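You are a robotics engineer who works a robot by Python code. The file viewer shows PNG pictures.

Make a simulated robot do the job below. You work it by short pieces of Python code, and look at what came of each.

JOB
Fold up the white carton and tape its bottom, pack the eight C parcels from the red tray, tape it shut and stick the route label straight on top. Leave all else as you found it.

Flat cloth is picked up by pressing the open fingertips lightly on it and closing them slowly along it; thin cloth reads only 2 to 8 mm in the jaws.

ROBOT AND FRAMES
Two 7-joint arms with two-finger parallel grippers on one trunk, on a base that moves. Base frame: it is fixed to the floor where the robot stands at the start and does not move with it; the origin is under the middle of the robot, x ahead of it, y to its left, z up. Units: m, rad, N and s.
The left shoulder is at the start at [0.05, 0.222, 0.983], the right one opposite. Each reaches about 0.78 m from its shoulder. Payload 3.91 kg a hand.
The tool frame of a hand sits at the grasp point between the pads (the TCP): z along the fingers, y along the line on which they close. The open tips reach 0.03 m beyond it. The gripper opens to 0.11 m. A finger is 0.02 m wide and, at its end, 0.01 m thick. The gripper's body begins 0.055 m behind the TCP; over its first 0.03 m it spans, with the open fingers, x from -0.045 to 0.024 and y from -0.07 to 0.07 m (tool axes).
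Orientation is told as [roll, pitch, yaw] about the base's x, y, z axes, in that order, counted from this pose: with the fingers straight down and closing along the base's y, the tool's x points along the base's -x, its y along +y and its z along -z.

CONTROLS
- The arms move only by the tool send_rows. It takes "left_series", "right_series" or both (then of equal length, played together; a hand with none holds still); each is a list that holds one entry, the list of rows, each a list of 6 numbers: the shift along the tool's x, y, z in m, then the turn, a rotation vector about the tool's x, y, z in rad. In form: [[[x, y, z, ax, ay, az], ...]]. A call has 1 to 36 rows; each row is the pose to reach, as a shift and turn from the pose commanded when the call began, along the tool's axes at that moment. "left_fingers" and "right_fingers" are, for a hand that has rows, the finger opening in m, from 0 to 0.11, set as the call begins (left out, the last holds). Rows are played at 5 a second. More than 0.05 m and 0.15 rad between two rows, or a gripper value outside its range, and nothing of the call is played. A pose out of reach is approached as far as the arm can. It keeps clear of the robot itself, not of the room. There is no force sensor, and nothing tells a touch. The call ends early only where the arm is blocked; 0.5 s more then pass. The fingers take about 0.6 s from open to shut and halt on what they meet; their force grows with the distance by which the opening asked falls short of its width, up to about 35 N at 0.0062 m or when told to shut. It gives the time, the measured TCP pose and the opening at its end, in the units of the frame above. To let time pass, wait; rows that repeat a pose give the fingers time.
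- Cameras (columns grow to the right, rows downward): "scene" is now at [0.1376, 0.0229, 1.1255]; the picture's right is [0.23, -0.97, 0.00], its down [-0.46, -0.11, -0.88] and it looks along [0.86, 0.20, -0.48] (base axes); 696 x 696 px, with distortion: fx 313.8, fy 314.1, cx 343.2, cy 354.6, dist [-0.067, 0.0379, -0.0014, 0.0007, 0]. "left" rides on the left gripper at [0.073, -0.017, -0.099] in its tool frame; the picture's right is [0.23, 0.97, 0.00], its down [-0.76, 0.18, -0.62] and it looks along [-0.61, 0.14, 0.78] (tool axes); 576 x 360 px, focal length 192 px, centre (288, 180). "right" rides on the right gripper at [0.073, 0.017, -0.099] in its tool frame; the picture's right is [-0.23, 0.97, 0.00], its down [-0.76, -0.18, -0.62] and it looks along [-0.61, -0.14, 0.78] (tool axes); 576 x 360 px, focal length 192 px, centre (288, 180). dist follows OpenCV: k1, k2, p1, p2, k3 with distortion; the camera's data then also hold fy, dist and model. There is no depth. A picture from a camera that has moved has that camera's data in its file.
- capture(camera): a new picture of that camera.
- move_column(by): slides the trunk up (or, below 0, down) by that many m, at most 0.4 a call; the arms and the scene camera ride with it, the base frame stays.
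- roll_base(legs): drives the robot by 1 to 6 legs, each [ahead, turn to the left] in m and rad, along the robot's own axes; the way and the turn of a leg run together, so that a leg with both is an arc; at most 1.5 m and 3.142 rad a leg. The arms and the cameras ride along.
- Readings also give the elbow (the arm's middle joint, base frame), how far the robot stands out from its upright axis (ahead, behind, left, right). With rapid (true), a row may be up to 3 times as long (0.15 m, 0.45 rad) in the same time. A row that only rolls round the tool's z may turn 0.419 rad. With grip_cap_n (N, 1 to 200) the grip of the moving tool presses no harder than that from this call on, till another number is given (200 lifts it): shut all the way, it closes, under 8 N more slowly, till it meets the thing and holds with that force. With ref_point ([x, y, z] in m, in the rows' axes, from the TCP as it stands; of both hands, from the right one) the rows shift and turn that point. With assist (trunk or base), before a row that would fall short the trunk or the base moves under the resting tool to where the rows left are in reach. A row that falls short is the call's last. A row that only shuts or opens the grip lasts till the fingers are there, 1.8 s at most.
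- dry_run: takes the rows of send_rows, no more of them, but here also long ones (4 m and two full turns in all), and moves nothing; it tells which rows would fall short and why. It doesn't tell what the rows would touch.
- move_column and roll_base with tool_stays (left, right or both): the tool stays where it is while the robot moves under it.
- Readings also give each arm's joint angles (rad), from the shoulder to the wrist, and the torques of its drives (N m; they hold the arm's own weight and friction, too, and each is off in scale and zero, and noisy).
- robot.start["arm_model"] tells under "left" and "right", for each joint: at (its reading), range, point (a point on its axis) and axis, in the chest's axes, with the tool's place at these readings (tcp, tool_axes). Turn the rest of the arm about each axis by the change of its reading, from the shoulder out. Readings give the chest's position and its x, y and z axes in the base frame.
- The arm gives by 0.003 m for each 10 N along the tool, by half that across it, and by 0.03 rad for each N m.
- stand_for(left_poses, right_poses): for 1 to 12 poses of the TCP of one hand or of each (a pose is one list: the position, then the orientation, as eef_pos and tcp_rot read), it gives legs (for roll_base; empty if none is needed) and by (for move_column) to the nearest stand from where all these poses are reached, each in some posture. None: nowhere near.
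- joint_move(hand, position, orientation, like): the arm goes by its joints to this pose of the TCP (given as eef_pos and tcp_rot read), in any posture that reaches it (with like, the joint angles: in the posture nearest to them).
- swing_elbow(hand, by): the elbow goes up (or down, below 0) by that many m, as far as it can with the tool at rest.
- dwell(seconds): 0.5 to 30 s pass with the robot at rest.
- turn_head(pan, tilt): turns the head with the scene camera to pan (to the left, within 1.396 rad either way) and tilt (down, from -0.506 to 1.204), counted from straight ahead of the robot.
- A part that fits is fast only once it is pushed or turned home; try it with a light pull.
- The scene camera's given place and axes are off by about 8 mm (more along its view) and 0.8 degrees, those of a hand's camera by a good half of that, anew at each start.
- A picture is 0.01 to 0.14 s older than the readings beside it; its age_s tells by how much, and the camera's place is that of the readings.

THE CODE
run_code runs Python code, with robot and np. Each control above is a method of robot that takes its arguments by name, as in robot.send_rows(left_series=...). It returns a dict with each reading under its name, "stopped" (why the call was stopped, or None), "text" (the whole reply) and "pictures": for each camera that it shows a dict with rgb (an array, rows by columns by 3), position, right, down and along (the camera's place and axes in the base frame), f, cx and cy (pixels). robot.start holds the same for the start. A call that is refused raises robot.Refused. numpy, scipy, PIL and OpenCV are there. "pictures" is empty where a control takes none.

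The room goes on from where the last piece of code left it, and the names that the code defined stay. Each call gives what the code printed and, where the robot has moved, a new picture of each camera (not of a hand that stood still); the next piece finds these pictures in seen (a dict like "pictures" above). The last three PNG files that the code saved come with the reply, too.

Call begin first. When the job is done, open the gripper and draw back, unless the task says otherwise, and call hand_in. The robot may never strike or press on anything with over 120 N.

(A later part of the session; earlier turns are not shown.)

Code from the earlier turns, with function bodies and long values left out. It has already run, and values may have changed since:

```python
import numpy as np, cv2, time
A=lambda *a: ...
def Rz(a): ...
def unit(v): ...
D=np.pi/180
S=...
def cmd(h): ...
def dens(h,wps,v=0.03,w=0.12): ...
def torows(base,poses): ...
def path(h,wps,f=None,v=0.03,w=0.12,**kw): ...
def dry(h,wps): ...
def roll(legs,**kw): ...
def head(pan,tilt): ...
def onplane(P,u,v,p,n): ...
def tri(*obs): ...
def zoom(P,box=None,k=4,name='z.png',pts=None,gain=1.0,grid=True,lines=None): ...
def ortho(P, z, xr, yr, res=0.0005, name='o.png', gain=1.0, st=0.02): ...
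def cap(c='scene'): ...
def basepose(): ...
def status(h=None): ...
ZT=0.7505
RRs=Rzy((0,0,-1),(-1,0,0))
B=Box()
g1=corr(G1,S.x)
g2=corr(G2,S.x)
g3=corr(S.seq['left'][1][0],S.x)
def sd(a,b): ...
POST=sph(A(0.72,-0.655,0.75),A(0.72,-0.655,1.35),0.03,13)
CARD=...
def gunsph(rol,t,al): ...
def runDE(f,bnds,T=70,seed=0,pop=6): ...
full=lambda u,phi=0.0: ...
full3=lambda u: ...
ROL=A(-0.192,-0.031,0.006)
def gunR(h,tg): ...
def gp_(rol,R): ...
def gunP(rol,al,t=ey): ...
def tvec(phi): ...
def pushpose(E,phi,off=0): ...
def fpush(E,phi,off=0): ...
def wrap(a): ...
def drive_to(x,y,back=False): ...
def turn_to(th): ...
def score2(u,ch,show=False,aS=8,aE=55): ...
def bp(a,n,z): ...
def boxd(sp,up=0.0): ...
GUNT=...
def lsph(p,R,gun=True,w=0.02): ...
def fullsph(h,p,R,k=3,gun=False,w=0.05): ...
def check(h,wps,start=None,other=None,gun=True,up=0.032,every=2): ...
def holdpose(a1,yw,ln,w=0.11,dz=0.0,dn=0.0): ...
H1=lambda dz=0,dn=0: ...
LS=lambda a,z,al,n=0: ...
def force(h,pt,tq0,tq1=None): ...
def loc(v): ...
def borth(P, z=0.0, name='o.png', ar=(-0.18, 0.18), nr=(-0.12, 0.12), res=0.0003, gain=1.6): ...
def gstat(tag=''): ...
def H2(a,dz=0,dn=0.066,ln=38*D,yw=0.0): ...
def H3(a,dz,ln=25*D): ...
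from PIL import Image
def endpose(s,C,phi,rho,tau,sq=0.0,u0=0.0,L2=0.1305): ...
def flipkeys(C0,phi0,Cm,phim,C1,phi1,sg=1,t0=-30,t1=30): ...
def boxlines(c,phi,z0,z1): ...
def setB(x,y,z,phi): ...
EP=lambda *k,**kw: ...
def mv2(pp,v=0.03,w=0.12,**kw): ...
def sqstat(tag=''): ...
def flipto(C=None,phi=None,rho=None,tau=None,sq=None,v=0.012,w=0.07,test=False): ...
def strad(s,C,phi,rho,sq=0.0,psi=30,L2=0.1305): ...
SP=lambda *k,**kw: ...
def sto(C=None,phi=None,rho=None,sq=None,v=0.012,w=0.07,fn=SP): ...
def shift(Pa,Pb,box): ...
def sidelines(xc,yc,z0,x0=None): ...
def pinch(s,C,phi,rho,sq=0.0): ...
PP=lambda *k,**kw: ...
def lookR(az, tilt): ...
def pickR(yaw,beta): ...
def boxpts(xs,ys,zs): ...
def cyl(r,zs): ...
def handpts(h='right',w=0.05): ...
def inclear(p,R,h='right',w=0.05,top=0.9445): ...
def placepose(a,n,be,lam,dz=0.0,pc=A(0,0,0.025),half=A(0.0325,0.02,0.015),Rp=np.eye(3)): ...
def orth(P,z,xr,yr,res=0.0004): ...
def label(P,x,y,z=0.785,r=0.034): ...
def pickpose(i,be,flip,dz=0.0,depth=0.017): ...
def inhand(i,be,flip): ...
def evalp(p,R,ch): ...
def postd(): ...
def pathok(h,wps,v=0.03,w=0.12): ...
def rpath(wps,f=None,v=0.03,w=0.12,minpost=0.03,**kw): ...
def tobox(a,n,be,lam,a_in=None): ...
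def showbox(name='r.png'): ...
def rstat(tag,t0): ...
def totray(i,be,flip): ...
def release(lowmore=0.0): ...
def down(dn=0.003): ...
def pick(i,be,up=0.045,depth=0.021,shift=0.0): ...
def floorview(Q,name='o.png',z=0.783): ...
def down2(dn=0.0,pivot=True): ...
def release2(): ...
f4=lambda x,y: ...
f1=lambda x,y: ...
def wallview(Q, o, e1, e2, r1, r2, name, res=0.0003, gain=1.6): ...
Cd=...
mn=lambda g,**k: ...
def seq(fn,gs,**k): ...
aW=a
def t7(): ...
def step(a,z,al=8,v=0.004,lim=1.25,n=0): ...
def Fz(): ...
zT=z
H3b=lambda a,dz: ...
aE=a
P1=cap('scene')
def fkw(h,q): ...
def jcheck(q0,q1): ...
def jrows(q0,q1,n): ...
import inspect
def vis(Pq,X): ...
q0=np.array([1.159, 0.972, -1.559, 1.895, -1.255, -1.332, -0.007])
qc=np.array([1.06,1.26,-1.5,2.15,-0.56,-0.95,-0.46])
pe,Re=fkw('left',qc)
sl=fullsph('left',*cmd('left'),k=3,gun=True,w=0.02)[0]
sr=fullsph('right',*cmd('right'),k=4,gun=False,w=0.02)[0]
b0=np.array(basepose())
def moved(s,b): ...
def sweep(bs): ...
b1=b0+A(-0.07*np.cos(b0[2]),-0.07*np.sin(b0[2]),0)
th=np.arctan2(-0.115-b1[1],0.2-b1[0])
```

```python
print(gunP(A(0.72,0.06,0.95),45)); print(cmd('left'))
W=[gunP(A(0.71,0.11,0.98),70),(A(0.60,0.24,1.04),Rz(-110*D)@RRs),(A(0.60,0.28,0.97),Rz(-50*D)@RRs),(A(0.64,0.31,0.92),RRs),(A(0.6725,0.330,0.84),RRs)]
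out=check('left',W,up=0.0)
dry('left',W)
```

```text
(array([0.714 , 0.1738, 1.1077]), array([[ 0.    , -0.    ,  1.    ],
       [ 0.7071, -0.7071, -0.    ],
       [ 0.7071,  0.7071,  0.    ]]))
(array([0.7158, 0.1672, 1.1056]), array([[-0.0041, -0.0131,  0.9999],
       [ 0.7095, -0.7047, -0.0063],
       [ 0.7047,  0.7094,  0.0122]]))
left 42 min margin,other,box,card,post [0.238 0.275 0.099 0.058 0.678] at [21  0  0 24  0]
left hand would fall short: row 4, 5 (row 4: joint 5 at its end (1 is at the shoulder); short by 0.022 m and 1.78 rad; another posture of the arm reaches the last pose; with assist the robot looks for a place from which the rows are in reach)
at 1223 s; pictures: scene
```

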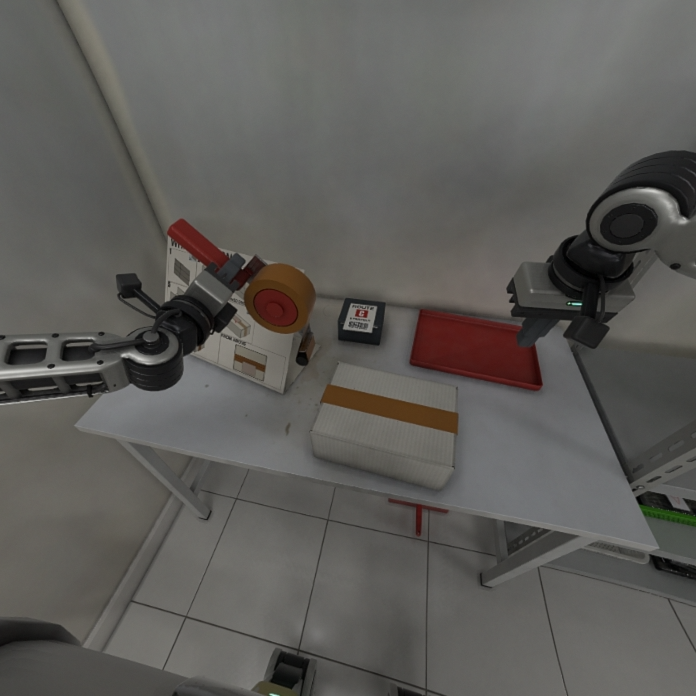

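```python
dry('left',W[:2])
path('left',W[:2],v=0.02,w=0.09); status('left')
dry('left',W[2:])
```

```text
every row is in reach
left p [0.5997 0.2393 1.0395] z [-0. -0. -1.] y [ 0.34  0.94 -0.  ] w 0.0216 err mm [-0.3 -0.7 -0.5] deg [-0.3  0.1  0.1] 
   q [1.377, 1.293, -1.365, 1.876, 1.531, -1.606, 0.23] elb [0.346 0.38  1.221] tq [10.28, 1.79, 8.42, 0.71, -0.03, 0.25, 0.1]
t 1229.7 base [ 0.1955 -0.1242  0.003 ] chest z 1.2359
every row is in reach
at 1230 s; pictures: scene, left
```

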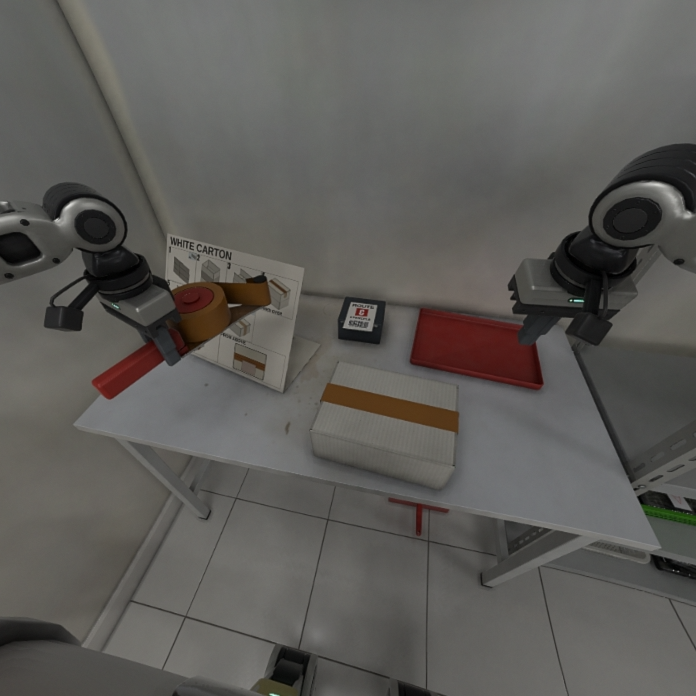

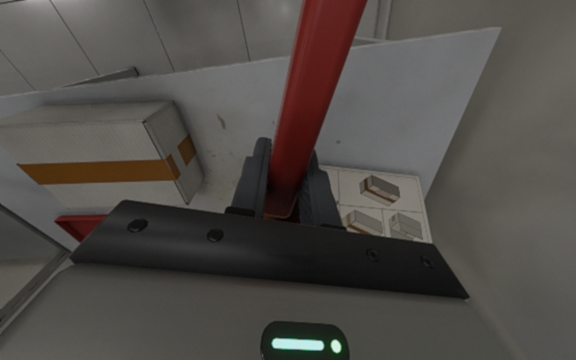

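```python
Pl=cap('left'); zoom(Pl,(120,85,230,215),7,'z1.png',gain=1.8)
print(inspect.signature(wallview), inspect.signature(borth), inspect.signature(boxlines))
print(B.c,B.phi if hasattr(B,'phi') else None)
```

```text
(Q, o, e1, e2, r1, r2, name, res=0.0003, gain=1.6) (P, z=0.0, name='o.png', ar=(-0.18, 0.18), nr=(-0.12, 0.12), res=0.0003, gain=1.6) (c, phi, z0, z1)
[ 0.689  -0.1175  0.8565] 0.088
at 1230 s; pictures: z1.png
```

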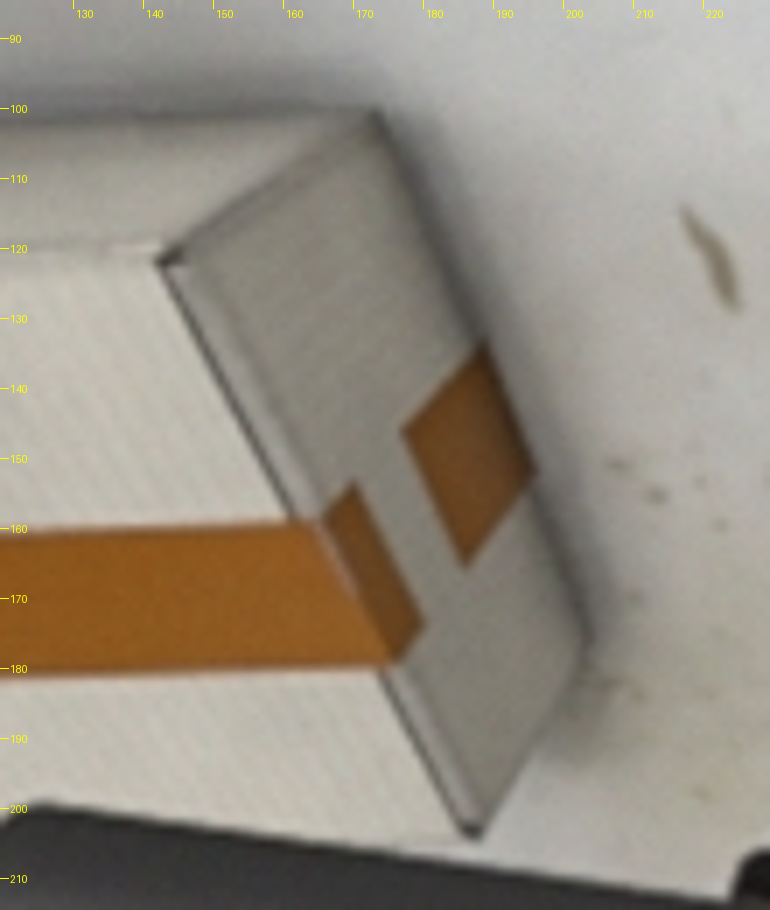

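```python
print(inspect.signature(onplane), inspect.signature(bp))
print(bp(0.1305,0,0), bp(0,0.092,0))
ea=unit(bp(1,0,0)-bp(0,0,0)); en=unit(bp(0,1,0)-bp(0,0,0)); print(ea,en)
o=bp(0.1305,0,0) if ea[1]>0 else bp(-0.1305,0,0)
nrm=ea if ea[1]>0 else -ea
for uv in [(165.5,159),(170,153.5),(180,173.5),(176,179.5),(177,146),(186,165.5),(188.5,133.5),(196,152),(143,122),(187,204),(173,101),(203,177)]:
    X=onplane(Pl,uv[0],uv[1],o,nrm); print(uv,np.round(X,4))
zoom(Cd,None,2,'z2.png',gain=1.3)
```

```text
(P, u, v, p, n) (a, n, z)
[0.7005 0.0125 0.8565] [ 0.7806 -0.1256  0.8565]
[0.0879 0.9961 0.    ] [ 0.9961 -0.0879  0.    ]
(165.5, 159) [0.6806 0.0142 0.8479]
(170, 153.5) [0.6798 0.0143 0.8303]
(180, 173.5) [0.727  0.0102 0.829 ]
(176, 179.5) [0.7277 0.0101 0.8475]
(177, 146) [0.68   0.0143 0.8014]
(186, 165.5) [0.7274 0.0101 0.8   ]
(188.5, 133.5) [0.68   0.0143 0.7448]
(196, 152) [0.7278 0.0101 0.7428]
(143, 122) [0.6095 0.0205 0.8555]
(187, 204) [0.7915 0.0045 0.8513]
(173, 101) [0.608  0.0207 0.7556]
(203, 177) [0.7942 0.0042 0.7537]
at 1230 s; pictures: z2.png
```

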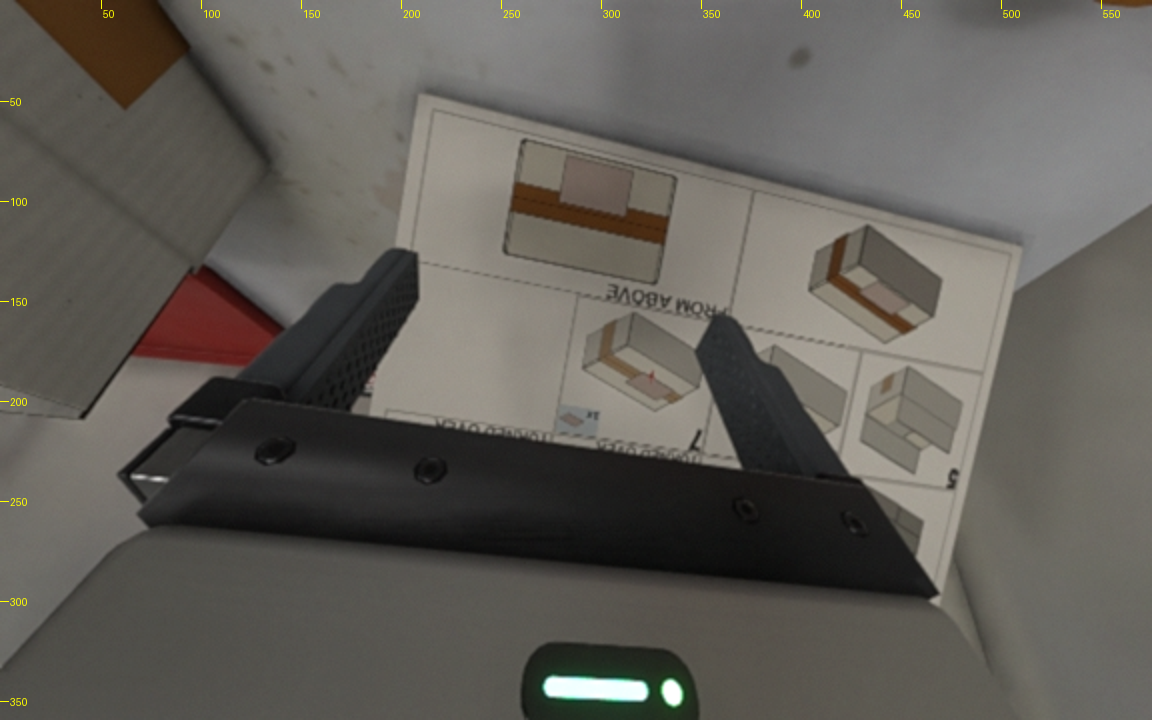

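```python
import linecache
fn=H3b.__code__.co_filename; print(fn, H3.__code__.co_filename, fkw.__code__.co_filename, LS.__code__.co_filename)
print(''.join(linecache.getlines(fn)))
```

```text
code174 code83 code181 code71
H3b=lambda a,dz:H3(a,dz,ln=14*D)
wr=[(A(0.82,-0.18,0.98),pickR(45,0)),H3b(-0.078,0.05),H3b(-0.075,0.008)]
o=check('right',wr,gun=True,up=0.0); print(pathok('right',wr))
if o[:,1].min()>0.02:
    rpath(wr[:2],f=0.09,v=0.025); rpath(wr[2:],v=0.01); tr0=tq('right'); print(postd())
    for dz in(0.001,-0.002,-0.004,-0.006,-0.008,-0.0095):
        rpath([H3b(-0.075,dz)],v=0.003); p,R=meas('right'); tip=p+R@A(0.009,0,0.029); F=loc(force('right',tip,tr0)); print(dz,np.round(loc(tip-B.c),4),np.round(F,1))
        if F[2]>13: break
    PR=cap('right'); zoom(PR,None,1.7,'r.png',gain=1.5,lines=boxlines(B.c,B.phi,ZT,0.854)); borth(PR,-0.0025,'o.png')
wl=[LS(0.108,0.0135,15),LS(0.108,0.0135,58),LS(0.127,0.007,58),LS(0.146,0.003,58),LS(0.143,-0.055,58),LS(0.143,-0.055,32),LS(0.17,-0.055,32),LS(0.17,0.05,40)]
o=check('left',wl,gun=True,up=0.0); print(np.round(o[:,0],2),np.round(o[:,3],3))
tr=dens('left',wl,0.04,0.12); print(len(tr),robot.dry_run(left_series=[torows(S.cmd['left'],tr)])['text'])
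at 1230 s; pictures: none, as the robot has not moved
```

```python
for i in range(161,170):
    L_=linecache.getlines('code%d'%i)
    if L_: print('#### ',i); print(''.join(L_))
print(ROL, np.round(GUNT,3), aE, aW, zT)
```

```text
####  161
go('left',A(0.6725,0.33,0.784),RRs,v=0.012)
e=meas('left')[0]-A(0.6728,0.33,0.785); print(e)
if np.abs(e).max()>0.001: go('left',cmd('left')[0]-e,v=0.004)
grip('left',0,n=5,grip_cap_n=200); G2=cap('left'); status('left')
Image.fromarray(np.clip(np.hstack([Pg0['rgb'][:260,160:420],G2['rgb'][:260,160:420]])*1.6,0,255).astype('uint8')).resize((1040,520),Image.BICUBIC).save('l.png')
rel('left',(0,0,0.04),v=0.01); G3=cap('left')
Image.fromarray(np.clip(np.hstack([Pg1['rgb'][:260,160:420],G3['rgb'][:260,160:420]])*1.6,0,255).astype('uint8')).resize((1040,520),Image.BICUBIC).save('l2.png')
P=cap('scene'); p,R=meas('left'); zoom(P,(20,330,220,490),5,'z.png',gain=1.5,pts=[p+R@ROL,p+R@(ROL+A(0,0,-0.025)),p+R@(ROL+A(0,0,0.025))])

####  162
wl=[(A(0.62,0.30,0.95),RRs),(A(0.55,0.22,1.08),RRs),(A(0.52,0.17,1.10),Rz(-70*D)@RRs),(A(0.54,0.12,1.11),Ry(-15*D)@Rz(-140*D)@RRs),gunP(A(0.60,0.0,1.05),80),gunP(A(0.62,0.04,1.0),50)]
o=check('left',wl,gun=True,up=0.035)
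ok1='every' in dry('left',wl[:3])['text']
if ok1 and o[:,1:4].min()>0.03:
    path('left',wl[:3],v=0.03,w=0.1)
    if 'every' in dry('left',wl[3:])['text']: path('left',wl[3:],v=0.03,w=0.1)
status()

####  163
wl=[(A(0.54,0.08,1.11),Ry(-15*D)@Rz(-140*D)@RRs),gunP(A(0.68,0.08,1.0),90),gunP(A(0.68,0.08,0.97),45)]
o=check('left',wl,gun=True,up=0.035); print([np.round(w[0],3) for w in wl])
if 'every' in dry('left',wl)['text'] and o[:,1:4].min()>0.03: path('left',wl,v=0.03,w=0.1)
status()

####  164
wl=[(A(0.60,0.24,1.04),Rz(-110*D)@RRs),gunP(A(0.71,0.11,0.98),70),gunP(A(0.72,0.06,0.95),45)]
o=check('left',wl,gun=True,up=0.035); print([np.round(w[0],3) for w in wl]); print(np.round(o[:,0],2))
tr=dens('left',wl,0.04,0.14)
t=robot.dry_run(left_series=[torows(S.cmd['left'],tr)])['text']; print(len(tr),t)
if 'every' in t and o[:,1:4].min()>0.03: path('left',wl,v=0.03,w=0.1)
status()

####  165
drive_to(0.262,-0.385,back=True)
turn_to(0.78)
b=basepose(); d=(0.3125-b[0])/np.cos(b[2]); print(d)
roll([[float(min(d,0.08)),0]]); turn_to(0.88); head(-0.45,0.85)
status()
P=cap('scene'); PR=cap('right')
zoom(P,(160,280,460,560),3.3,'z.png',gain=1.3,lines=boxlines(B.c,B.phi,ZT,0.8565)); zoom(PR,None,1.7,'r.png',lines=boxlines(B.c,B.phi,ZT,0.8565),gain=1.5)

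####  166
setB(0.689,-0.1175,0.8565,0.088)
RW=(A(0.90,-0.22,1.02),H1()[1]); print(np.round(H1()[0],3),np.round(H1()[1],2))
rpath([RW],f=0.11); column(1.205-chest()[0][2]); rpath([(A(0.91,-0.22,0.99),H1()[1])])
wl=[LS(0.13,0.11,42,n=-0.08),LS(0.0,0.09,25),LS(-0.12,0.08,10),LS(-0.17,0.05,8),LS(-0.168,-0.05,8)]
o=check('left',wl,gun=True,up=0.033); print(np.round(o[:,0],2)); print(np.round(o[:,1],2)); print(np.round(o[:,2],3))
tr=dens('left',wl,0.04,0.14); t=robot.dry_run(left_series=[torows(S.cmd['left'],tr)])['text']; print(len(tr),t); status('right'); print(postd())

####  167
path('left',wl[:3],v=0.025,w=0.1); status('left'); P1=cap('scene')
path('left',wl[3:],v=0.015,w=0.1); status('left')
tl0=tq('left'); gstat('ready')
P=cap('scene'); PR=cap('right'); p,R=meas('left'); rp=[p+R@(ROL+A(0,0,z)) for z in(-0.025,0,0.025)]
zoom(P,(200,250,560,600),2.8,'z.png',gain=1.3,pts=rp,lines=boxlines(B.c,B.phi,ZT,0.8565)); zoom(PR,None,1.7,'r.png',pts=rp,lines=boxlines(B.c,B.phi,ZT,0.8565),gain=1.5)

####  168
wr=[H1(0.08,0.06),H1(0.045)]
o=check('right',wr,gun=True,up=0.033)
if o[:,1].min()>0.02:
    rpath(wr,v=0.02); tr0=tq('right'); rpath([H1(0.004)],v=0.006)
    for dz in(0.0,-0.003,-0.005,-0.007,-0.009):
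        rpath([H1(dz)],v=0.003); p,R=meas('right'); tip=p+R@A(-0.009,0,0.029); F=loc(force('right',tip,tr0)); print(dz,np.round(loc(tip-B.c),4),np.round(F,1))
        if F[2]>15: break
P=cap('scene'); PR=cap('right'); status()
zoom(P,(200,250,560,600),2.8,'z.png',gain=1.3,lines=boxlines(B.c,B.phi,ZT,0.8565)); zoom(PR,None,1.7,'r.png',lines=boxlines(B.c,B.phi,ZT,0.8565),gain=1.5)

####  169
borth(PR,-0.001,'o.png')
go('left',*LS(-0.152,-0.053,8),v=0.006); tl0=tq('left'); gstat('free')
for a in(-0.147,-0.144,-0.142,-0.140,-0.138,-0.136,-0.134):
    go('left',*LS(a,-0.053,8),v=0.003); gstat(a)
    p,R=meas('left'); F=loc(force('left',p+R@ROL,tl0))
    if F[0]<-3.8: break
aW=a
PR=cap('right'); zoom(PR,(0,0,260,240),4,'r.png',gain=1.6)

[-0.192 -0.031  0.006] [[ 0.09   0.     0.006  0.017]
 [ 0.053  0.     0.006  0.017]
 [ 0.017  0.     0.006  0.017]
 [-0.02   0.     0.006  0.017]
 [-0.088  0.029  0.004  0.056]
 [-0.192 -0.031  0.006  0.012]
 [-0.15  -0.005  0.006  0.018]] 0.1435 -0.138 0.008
at 1230 s; pictures: none, as the robot has not moved
```

```python
P=cap('scene'); zoom(P,(160,250,300,360),7,'z0.png',gain=1.6)
zoom(P1,(180,280,340,430),6,'z1.png',gain=1.6)
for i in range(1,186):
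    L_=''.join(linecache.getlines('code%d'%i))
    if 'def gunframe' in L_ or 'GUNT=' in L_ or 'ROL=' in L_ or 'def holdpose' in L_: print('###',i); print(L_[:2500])
```

```text
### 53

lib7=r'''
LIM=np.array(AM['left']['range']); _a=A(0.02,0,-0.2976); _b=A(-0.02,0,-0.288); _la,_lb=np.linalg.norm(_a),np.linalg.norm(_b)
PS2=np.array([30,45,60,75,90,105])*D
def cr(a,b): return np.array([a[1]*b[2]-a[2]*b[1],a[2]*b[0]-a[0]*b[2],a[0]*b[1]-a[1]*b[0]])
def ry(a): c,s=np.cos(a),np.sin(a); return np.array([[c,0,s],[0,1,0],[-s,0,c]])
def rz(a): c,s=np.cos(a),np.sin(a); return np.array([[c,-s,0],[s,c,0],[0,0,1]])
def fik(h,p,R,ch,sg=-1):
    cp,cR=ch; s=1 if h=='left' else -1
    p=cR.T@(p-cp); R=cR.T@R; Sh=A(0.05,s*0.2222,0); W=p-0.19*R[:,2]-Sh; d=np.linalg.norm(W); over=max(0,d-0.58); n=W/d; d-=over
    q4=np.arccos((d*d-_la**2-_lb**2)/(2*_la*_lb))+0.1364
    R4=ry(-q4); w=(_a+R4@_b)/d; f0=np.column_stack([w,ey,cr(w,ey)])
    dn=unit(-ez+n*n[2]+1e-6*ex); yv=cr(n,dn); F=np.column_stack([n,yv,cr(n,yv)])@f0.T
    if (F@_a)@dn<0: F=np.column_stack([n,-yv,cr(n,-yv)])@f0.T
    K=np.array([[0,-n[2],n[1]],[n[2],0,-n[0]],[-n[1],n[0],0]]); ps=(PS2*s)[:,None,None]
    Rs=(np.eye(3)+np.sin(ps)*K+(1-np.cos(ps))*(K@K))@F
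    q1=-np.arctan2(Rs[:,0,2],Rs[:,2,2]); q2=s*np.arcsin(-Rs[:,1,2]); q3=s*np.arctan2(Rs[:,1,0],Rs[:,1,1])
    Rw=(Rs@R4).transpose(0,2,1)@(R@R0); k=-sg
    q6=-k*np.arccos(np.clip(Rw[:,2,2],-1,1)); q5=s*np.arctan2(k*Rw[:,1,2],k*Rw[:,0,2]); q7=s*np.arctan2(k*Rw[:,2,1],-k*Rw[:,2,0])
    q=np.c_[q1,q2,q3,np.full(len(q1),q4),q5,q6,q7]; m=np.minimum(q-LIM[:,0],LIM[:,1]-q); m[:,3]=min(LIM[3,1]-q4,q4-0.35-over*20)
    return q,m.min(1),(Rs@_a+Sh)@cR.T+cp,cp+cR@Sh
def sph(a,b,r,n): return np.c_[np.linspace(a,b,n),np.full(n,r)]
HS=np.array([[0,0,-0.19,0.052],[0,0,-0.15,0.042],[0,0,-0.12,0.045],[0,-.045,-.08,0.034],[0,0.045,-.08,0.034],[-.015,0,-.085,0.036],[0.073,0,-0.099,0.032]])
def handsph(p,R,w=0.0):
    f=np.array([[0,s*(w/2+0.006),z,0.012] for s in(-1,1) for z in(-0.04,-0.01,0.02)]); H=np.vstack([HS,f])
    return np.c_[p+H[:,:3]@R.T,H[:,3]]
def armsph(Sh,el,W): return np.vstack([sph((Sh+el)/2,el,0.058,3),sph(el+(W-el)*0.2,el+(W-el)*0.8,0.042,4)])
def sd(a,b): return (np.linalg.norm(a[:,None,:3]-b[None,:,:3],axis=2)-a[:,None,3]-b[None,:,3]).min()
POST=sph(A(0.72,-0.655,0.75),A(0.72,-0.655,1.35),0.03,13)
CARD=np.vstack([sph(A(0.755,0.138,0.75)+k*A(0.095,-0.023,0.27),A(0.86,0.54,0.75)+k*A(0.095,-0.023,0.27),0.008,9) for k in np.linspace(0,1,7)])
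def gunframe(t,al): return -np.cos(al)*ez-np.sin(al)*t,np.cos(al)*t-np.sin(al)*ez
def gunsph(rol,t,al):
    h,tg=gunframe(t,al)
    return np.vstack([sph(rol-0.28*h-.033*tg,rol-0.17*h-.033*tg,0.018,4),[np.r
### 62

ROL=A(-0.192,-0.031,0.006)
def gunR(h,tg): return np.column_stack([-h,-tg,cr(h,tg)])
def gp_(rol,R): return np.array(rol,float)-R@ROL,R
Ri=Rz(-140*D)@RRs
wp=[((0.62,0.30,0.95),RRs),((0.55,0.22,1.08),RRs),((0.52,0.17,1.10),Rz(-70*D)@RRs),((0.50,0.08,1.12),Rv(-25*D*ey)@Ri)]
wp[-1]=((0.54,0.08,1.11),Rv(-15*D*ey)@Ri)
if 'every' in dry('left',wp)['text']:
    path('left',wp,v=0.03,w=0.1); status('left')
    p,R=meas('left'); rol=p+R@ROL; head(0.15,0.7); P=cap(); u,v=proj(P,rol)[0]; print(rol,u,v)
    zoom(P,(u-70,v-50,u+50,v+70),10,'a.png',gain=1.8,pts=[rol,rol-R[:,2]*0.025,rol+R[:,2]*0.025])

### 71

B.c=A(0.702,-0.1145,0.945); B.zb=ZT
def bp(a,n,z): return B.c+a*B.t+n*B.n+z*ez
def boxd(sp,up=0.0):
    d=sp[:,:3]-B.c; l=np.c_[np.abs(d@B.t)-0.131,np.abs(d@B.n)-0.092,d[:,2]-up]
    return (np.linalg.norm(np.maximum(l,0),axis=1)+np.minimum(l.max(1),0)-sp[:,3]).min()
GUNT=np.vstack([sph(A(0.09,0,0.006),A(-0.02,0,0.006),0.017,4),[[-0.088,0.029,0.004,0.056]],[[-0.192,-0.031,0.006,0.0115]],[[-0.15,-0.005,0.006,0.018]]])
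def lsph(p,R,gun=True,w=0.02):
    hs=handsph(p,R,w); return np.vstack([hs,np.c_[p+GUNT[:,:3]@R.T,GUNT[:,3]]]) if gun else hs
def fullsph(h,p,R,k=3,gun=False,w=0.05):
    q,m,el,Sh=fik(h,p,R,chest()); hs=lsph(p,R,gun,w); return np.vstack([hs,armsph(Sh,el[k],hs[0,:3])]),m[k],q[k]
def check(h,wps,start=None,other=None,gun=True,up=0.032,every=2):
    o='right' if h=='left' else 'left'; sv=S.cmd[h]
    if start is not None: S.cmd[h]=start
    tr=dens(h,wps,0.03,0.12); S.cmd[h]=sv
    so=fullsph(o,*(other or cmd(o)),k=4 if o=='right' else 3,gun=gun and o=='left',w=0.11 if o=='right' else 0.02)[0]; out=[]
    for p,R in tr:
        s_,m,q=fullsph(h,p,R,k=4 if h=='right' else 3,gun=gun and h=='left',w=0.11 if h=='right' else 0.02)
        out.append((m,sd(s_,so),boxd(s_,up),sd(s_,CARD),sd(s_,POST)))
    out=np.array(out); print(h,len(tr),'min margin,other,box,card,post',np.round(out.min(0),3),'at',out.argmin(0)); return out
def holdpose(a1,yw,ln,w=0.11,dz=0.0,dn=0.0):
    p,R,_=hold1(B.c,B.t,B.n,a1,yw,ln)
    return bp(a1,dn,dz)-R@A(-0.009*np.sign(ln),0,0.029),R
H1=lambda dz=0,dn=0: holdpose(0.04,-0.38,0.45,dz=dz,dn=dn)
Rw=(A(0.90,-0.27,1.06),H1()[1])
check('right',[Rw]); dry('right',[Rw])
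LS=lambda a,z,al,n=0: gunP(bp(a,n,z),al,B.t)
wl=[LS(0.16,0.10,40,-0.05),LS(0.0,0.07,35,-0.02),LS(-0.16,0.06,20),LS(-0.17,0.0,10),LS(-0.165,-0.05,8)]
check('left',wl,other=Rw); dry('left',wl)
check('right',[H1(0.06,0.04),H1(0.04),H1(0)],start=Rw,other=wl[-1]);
at 1230 s; pictures: z0.png, z1.png
```

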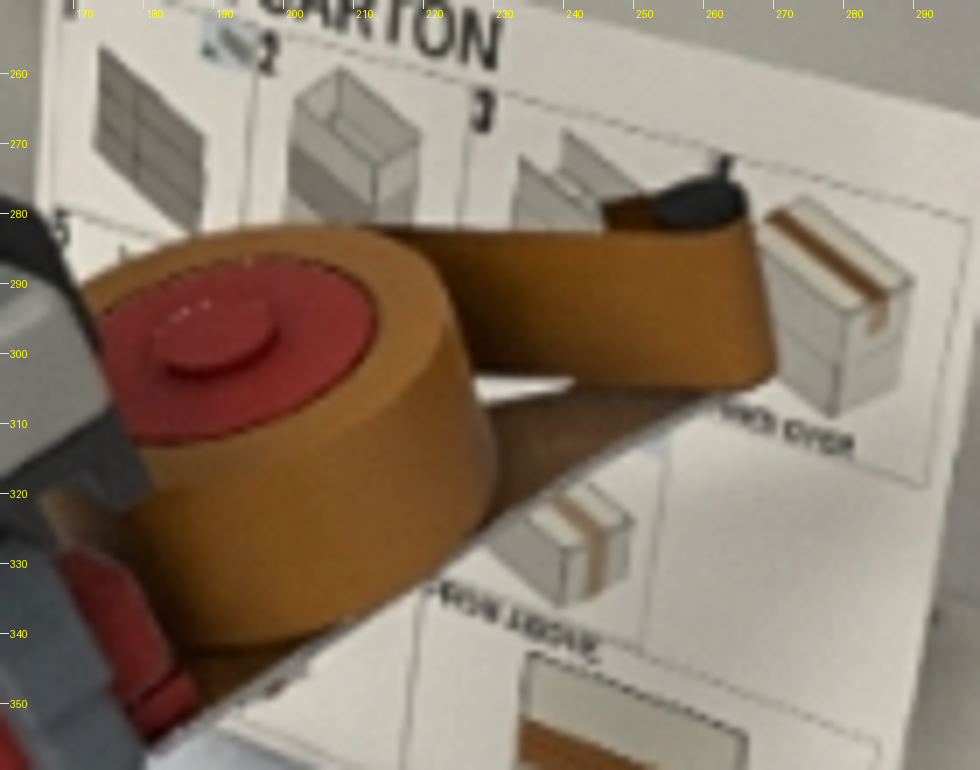

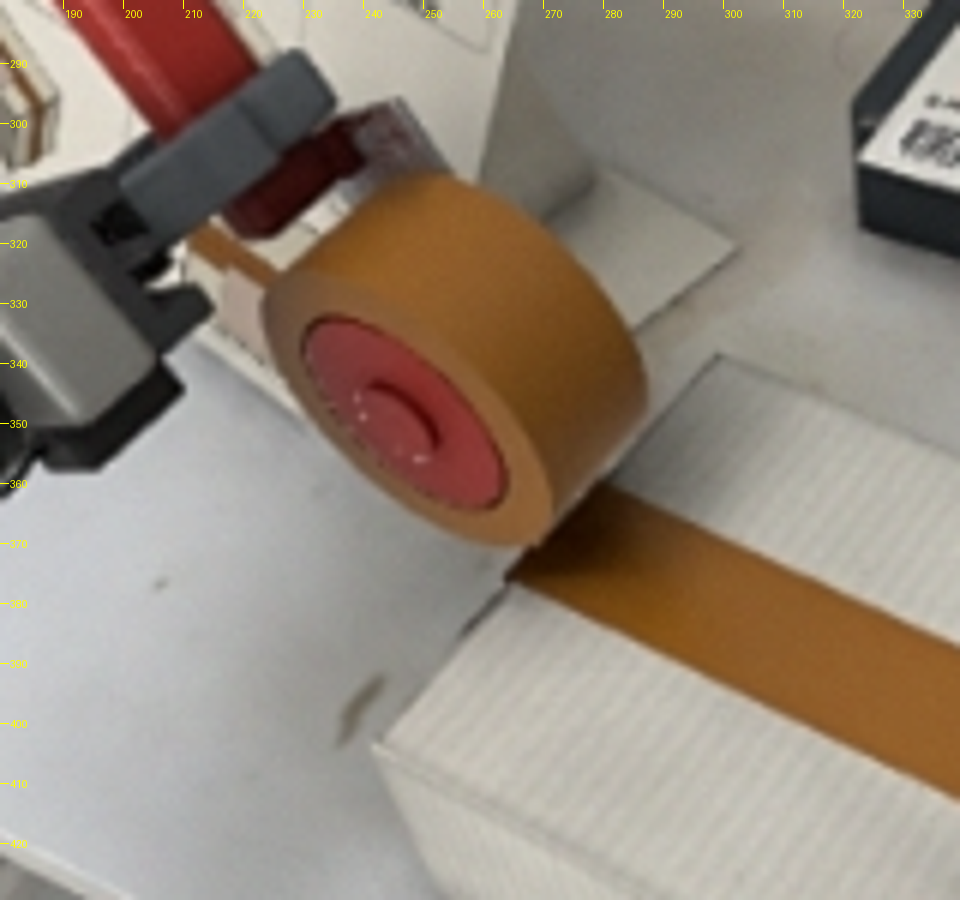

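```python
ims=[globals()[k]['rgb'] for k in ['g1','g2','g3','g4','g5','G1']]
Image.fromarray(np.clip(np.vstack([np.hstack(ims[:2]),np.hstack(ims[2:4]),np.hstack(ims[4:6])])*1.4,0,255).astype('uint8')).save('g.png')
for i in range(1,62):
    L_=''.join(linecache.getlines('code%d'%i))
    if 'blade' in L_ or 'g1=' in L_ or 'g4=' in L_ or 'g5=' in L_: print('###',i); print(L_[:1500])
```

```text
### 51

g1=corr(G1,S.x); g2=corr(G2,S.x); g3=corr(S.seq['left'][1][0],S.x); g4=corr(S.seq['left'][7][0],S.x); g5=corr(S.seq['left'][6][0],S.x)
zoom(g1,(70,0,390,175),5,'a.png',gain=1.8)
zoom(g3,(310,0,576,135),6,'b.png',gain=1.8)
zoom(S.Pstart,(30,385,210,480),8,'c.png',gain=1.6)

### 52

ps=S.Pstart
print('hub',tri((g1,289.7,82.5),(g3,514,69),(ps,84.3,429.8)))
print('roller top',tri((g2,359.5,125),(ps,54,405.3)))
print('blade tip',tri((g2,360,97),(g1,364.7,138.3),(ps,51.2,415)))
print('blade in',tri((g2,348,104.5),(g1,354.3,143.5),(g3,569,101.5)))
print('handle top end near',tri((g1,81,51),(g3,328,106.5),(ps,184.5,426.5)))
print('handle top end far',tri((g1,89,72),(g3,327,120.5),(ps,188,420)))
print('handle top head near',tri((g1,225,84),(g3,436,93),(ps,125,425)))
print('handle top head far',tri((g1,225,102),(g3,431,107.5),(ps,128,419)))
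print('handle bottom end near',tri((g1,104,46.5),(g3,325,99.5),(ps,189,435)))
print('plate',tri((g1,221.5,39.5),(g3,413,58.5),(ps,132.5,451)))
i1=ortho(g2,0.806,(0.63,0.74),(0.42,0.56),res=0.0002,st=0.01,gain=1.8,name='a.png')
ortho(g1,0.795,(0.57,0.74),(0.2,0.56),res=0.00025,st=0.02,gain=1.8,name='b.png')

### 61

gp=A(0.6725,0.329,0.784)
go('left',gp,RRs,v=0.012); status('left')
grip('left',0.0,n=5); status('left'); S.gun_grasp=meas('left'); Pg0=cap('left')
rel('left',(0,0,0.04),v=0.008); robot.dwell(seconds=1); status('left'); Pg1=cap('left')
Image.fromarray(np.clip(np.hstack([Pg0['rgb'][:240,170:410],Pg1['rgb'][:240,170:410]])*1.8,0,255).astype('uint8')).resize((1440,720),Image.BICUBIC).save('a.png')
at 1230 s; pictures: g.png
```

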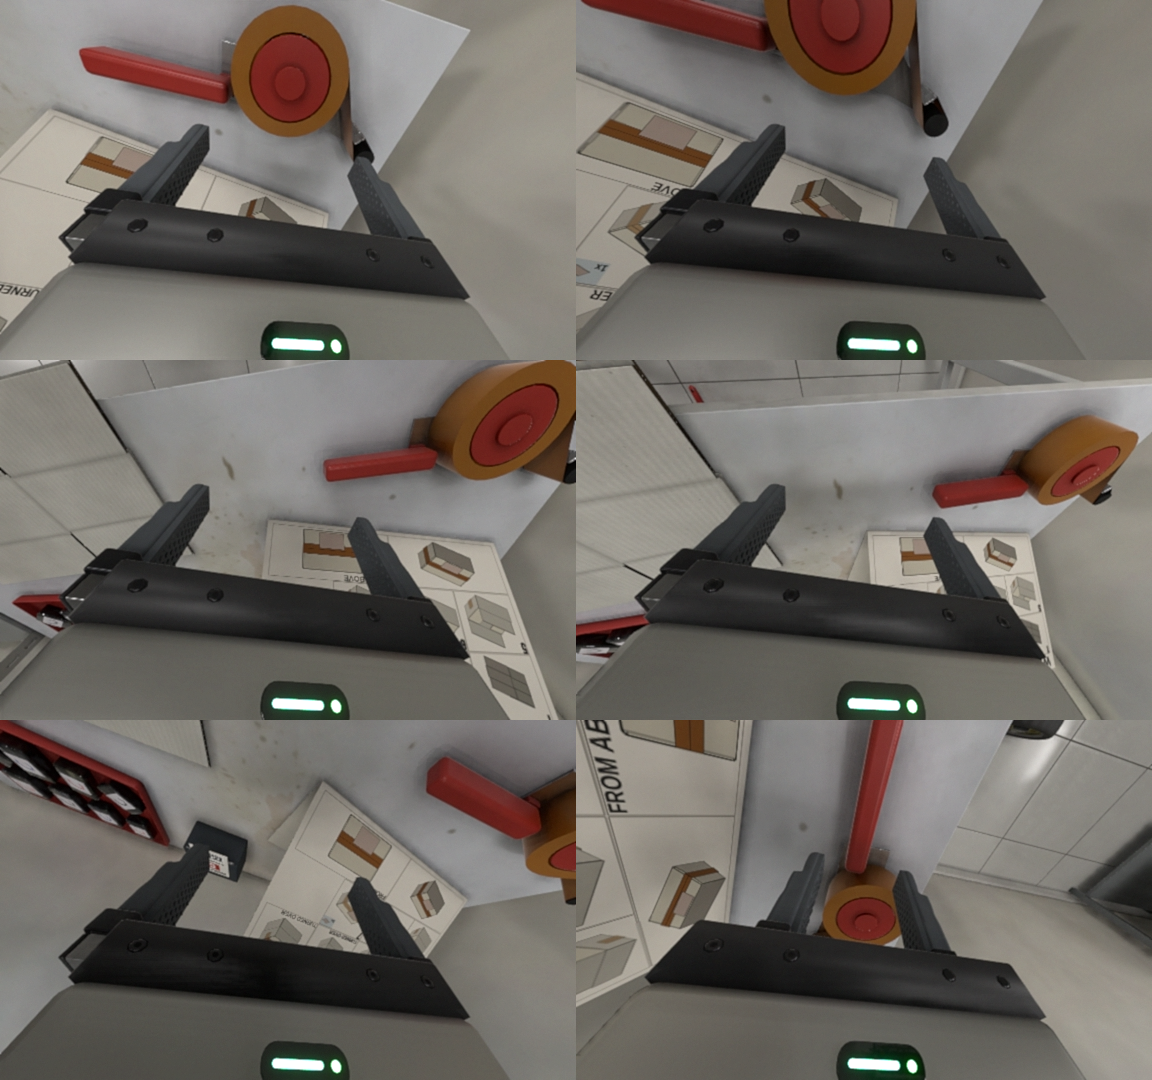

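```python
ps=S.Pstart
print('hub',tri((g1,289.7,82.5),(g3,514,69),(ps,84.3,429.8)))
print('roller top',tri((g2,359.5,125),(ps,54,405.3)))
print('blade tip',tri((g2,360,97),(g1,364.7,138.3),(ps,51.2,415)))
print('blade in',tri((g2,348,104.5),(g1,354.3,143.5),(g3,569,101.5)))
i1=ortho(g2,0.806,(0.63,0.74),(0.42,0.56),res=0.00015,st=0.01,gain=2.0,name='a.png')
print(RRs, S.gun_grasp)
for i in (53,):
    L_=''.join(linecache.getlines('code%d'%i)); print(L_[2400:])
```

```text
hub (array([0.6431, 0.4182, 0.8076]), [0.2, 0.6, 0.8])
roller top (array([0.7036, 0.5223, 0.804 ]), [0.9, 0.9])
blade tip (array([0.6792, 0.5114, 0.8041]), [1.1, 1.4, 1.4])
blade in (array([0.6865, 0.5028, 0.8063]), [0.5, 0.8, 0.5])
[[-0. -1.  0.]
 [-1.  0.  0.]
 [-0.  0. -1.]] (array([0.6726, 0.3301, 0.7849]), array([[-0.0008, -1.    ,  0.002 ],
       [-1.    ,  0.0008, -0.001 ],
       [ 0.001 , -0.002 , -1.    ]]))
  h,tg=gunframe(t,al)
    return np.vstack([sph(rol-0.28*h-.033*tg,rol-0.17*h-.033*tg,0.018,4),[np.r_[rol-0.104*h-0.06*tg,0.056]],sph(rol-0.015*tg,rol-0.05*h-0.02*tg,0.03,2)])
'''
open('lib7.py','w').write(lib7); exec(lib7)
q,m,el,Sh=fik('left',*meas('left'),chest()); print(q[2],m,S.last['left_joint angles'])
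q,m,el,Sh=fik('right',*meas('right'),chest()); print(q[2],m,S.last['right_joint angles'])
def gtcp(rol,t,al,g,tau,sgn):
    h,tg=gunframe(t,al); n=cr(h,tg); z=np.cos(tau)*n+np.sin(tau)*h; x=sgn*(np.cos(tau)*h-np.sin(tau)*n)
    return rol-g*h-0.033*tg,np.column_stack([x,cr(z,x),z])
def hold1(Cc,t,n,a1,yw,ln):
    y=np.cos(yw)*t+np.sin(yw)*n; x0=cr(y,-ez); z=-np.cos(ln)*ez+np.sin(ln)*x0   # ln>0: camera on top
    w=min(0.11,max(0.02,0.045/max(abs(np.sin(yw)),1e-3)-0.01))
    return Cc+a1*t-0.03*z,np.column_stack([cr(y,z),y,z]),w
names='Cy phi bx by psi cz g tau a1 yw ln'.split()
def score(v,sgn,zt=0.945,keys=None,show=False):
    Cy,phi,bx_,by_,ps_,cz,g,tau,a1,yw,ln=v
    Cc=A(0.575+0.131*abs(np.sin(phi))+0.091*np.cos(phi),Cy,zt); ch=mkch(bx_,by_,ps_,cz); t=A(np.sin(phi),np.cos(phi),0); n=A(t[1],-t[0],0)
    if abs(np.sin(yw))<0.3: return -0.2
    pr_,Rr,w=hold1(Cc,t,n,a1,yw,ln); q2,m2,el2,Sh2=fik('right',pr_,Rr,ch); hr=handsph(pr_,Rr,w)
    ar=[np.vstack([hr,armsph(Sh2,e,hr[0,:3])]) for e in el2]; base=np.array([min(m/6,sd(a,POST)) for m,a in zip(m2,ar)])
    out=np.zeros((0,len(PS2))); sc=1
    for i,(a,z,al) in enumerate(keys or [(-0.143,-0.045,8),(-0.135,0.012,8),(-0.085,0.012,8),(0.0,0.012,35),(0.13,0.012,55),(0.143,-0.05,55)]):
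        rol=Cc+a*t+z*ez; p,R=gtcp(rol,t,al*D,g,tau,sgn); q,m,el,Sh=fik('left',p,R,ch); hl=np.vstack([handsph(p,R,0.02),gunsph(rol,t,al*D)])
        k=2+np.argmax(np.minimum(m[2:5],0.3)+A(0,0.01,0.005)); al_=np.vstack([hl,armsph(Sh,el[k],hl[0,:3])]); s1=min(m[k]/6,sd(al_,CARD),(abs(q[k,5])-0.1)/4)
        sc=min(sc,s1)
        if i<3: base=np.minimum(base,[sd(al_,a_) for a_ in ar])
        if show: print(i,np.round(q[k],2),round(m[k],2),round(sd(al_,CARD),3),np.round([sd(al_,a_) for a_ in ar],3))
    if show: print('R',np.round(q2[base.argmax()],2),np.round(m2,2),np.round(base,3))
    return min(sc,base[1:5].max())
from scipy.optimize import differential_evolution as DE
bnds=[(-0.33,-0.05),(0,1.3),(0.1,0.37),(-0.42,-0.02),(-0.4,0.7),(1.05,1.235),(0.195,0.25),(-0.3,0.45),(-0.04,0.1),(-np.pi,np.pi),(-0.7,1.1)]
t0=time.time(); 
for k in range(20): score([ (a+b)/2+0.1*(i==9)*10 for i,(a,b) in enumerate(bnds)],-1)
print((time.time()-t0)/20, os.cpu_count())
at 1230 s; pictures: a.png
```

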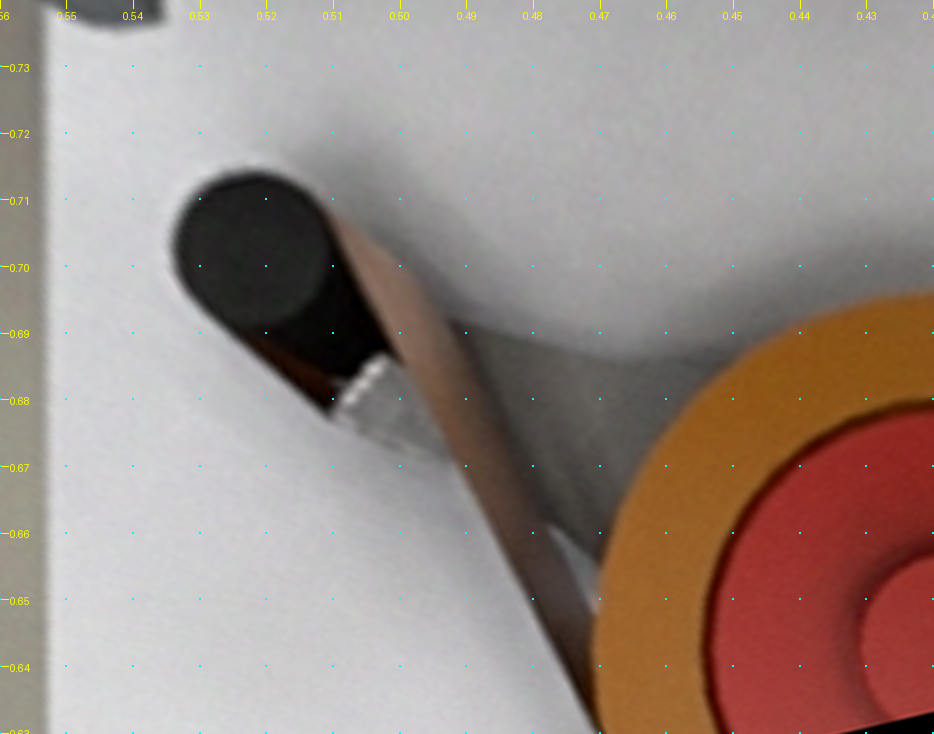

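```python
wl=[gunP(A(0.71,0.11,0.98),70),gunP(A(0.715,0.06,0.95),45)]
o=check('left',wl,gun=True,up=0.0)
tr=dens('left',wl,0.04,0.14); t=robot.dry_run(left_series=[torows(S.cmd['left'],tr)])['text']; print(len(tr),t)
if 'every' in t and o[:,1:4].min()>0.03: path('left',wl,v=0.03,w=0.1)
status()
sl=fullsph('left',*cmd('left'),k=3,gun=True,w=0.02)[0]; sr=fullsph('right',*cmd('right'),k=4,gun=False,w=0.02)[0]; b0=np.array(basepose())
sweep([A(b0[0],b0[1],t) for t in np.linspace(0,1.82,7)]+[A(0.262,-0.385,t) for t in (1.82,1.3,0.9,0.78)]+[A(0.3125,-0.335,t) for t in (0.78,0.88)])
```

```text
left 22 min margin,other,box,card,post [0.248 0.257 0.094 0.067 0.66 ] at [ 0 21 21  0 21]
19 every row is in reach
left p [0.7103 0.1727 1.1059] z [ 1.   -0.01 -0.  ] y [-0.   -0.7   0.71] w 0.0216 err mm [ 1.3 -1.1 -1.8] deg [-0.3  0.2 -0.3] 
   q [1.255, 1.302, -1.703, 2.171, -0.552, -0.953, -0.405] elb [0.339 0.381 1.199] tq [9.46, 2.21, 8.72, 1.45, -1.15, -0.55, 0.39]
right p [ 0.6944 -0.2942  1.0831] z [ 0.26  0.02 -0.97] y [-0.08  1.   -0.  ] w 0.0 err mm [0.  0.5 0.3] deg [0. 0. 0.] 
   q [1.52, 0.744, -1.389, 1.775, 1.347, -1.569, 0.927] elb [ 0.482 -0.532  1.224] tq [16.43, 0.28, 4.13, -0.05, -0.26, 0.27, 0.05]
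t 1235.5 base [ 0.1955 -0.1242  0.003 ] chest z 1.232
[ 0.2  -0.12  0.  ] L ymax 0.42 low 0.94 card 0.08 | R card 0.39 post 0.18 xmax 0.72 low 1.05
[ 0.2  -0.12  0.3 ] L ymax 0.43 low 0.94 card 0.17 | R card 0.25 post 0.17 xmax 0.75 low 1.05
[ 0.2  -0.12  0.61] L ymax 0.49 low 0.94 card 0.31 | R card 0.16 post 0.27 xmax 0.75 low 1.05
[ 0.2  -0.12  0.91] L ymax 0.52 low 0.94 card 0.46 | R card 0.19 post 0.41 xmax 0.75 low 1.05
[ 0.2  -0.12  1.21] L ymax 0.51 low 0.94 card 0.62 | R card 0.24 post 0.51 xmax 0.74 low 1.05
[ 0.2  -0.12  1.52] L ymax 0.46 low 0.94 card 0.76 | R card 0.26 post 0.62 xmax 0.68 low 1.05
[ 0.2  -0.12  1.82] L ymax 0.38 low 0.94 card 0.89 | R card 0.35 post 0.73 xmax 0.58 low 1.05
[ 0.26 -0.38  1.82] L ymax 0.12 low 0.94 card 0.81 | R card 0.30 post 0.46 xmax 0.65 low 1.05
[ 0.26 -0.38  1.3 ] L ymax 0.23 low 0.94 card 0.55 | R card 0.26 post 0.28 xmax 0.79 low 1.05
[ 0.26 -0.38  0.9 ] L ymax 0.26 low 0.94 card 0.34 | R card 0.24 post 0.14 xmax 0.82 low 1.05
[ 0.26 -0.38  0.78] L ymax 0.25 low 0.94 card 0.29 | R card 0.27 post 0.09 xmax 0.81 low 1.05
[ 0.31 -0.34  0.78] L ymax 0.30 low 0.94 card 0.24 | R card 0.20 post 0.13 xmax 0.86 low 1.05
[ 0.31 -0.34  0.88] L ymax 0.31 low 0.94 card 0.29 | R card 0.17 post 0.17 xmax 0.87 low 1.05
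at 1236 s; pictures: scene, left
```

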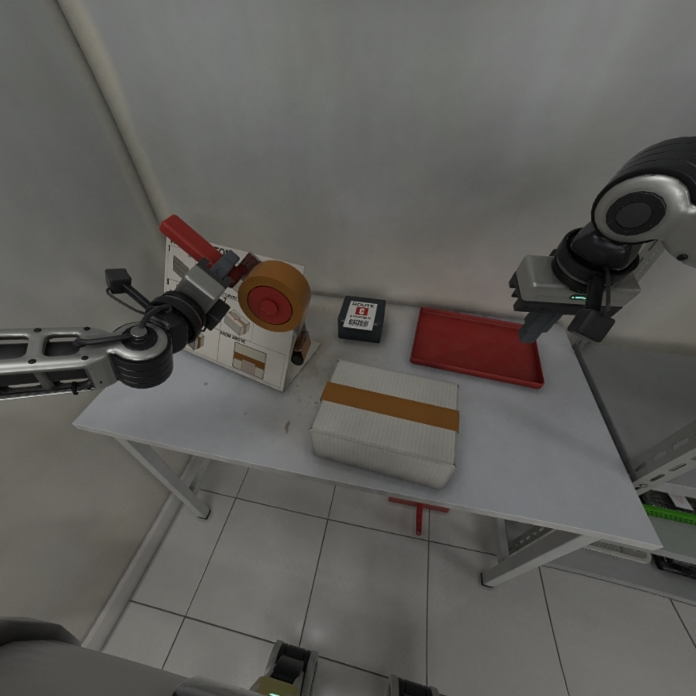

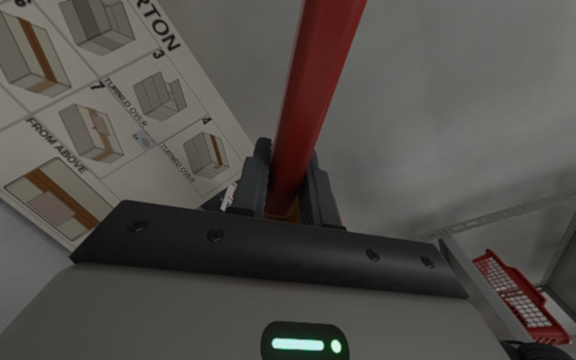

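```python
drive_to(0.262,-0.385,back=True)
turn_to(0.78)
b=basepose(); d=(0.3105-b[0])/np.cos(b[2]); print(d)
roll([[float(min(d,0.08)),0]]); turn_to(0.88); head(-0.45,0.85)
status()
P=cap('scene'); PR=cap('right')
zoom(P,(160,280,460,560),3.3,'z.png',gain=1.3,lines=boxlines(B.c,B.phi,ZT,0.854)); borth(PR,-0.0025,'o.png')
```

```text
at [ 0.2724 -0.3874  1.849 ]
at [ 0.2738 -0.3872  0.783 ]
0.05181046949075644
at [ 0.3111 -0.3575  0.876 ]
left p [0.4108 0.2293 1.1054] z [ 0.64  0.77 -0.  ] y [ 0.54 -0.45  0.71] w 0.0216 err mm [-0.4  0.3  0. ] deg [-0.1  0.1  0.3] 
   q [1.246, 1.299, -1.698, 2.173, -0.55, -0.969, -0.407] elb [0.017 0.082 1.198] tq [9.82, 1.73, 8.45, 2.04, -1.1, -0.65, 0.33]
right p [ 0.7611 -0.0817  1.0834] z [ 0.15  0.21 -0.97] y [-0.82  0.57 -0.  ] w 0.0 err mm [-0.2  0.3  0. ] deg [ 0.  -0.   0.1] 
   q [1.517, 0.745, -1.386, 1.778, 1.347, -1.571, 0.929] elb [ 0.803 -0.397  1.222] tq [16.83, 0.32, 4.11, -0.04, -0.27, 0.25, 0.04]
t 1249.6 base [ 0.3111 -0.3575  0.876 ] chest z 1.2321
at 1250 s; pictures: scene, right, left, z.png, o.png
```

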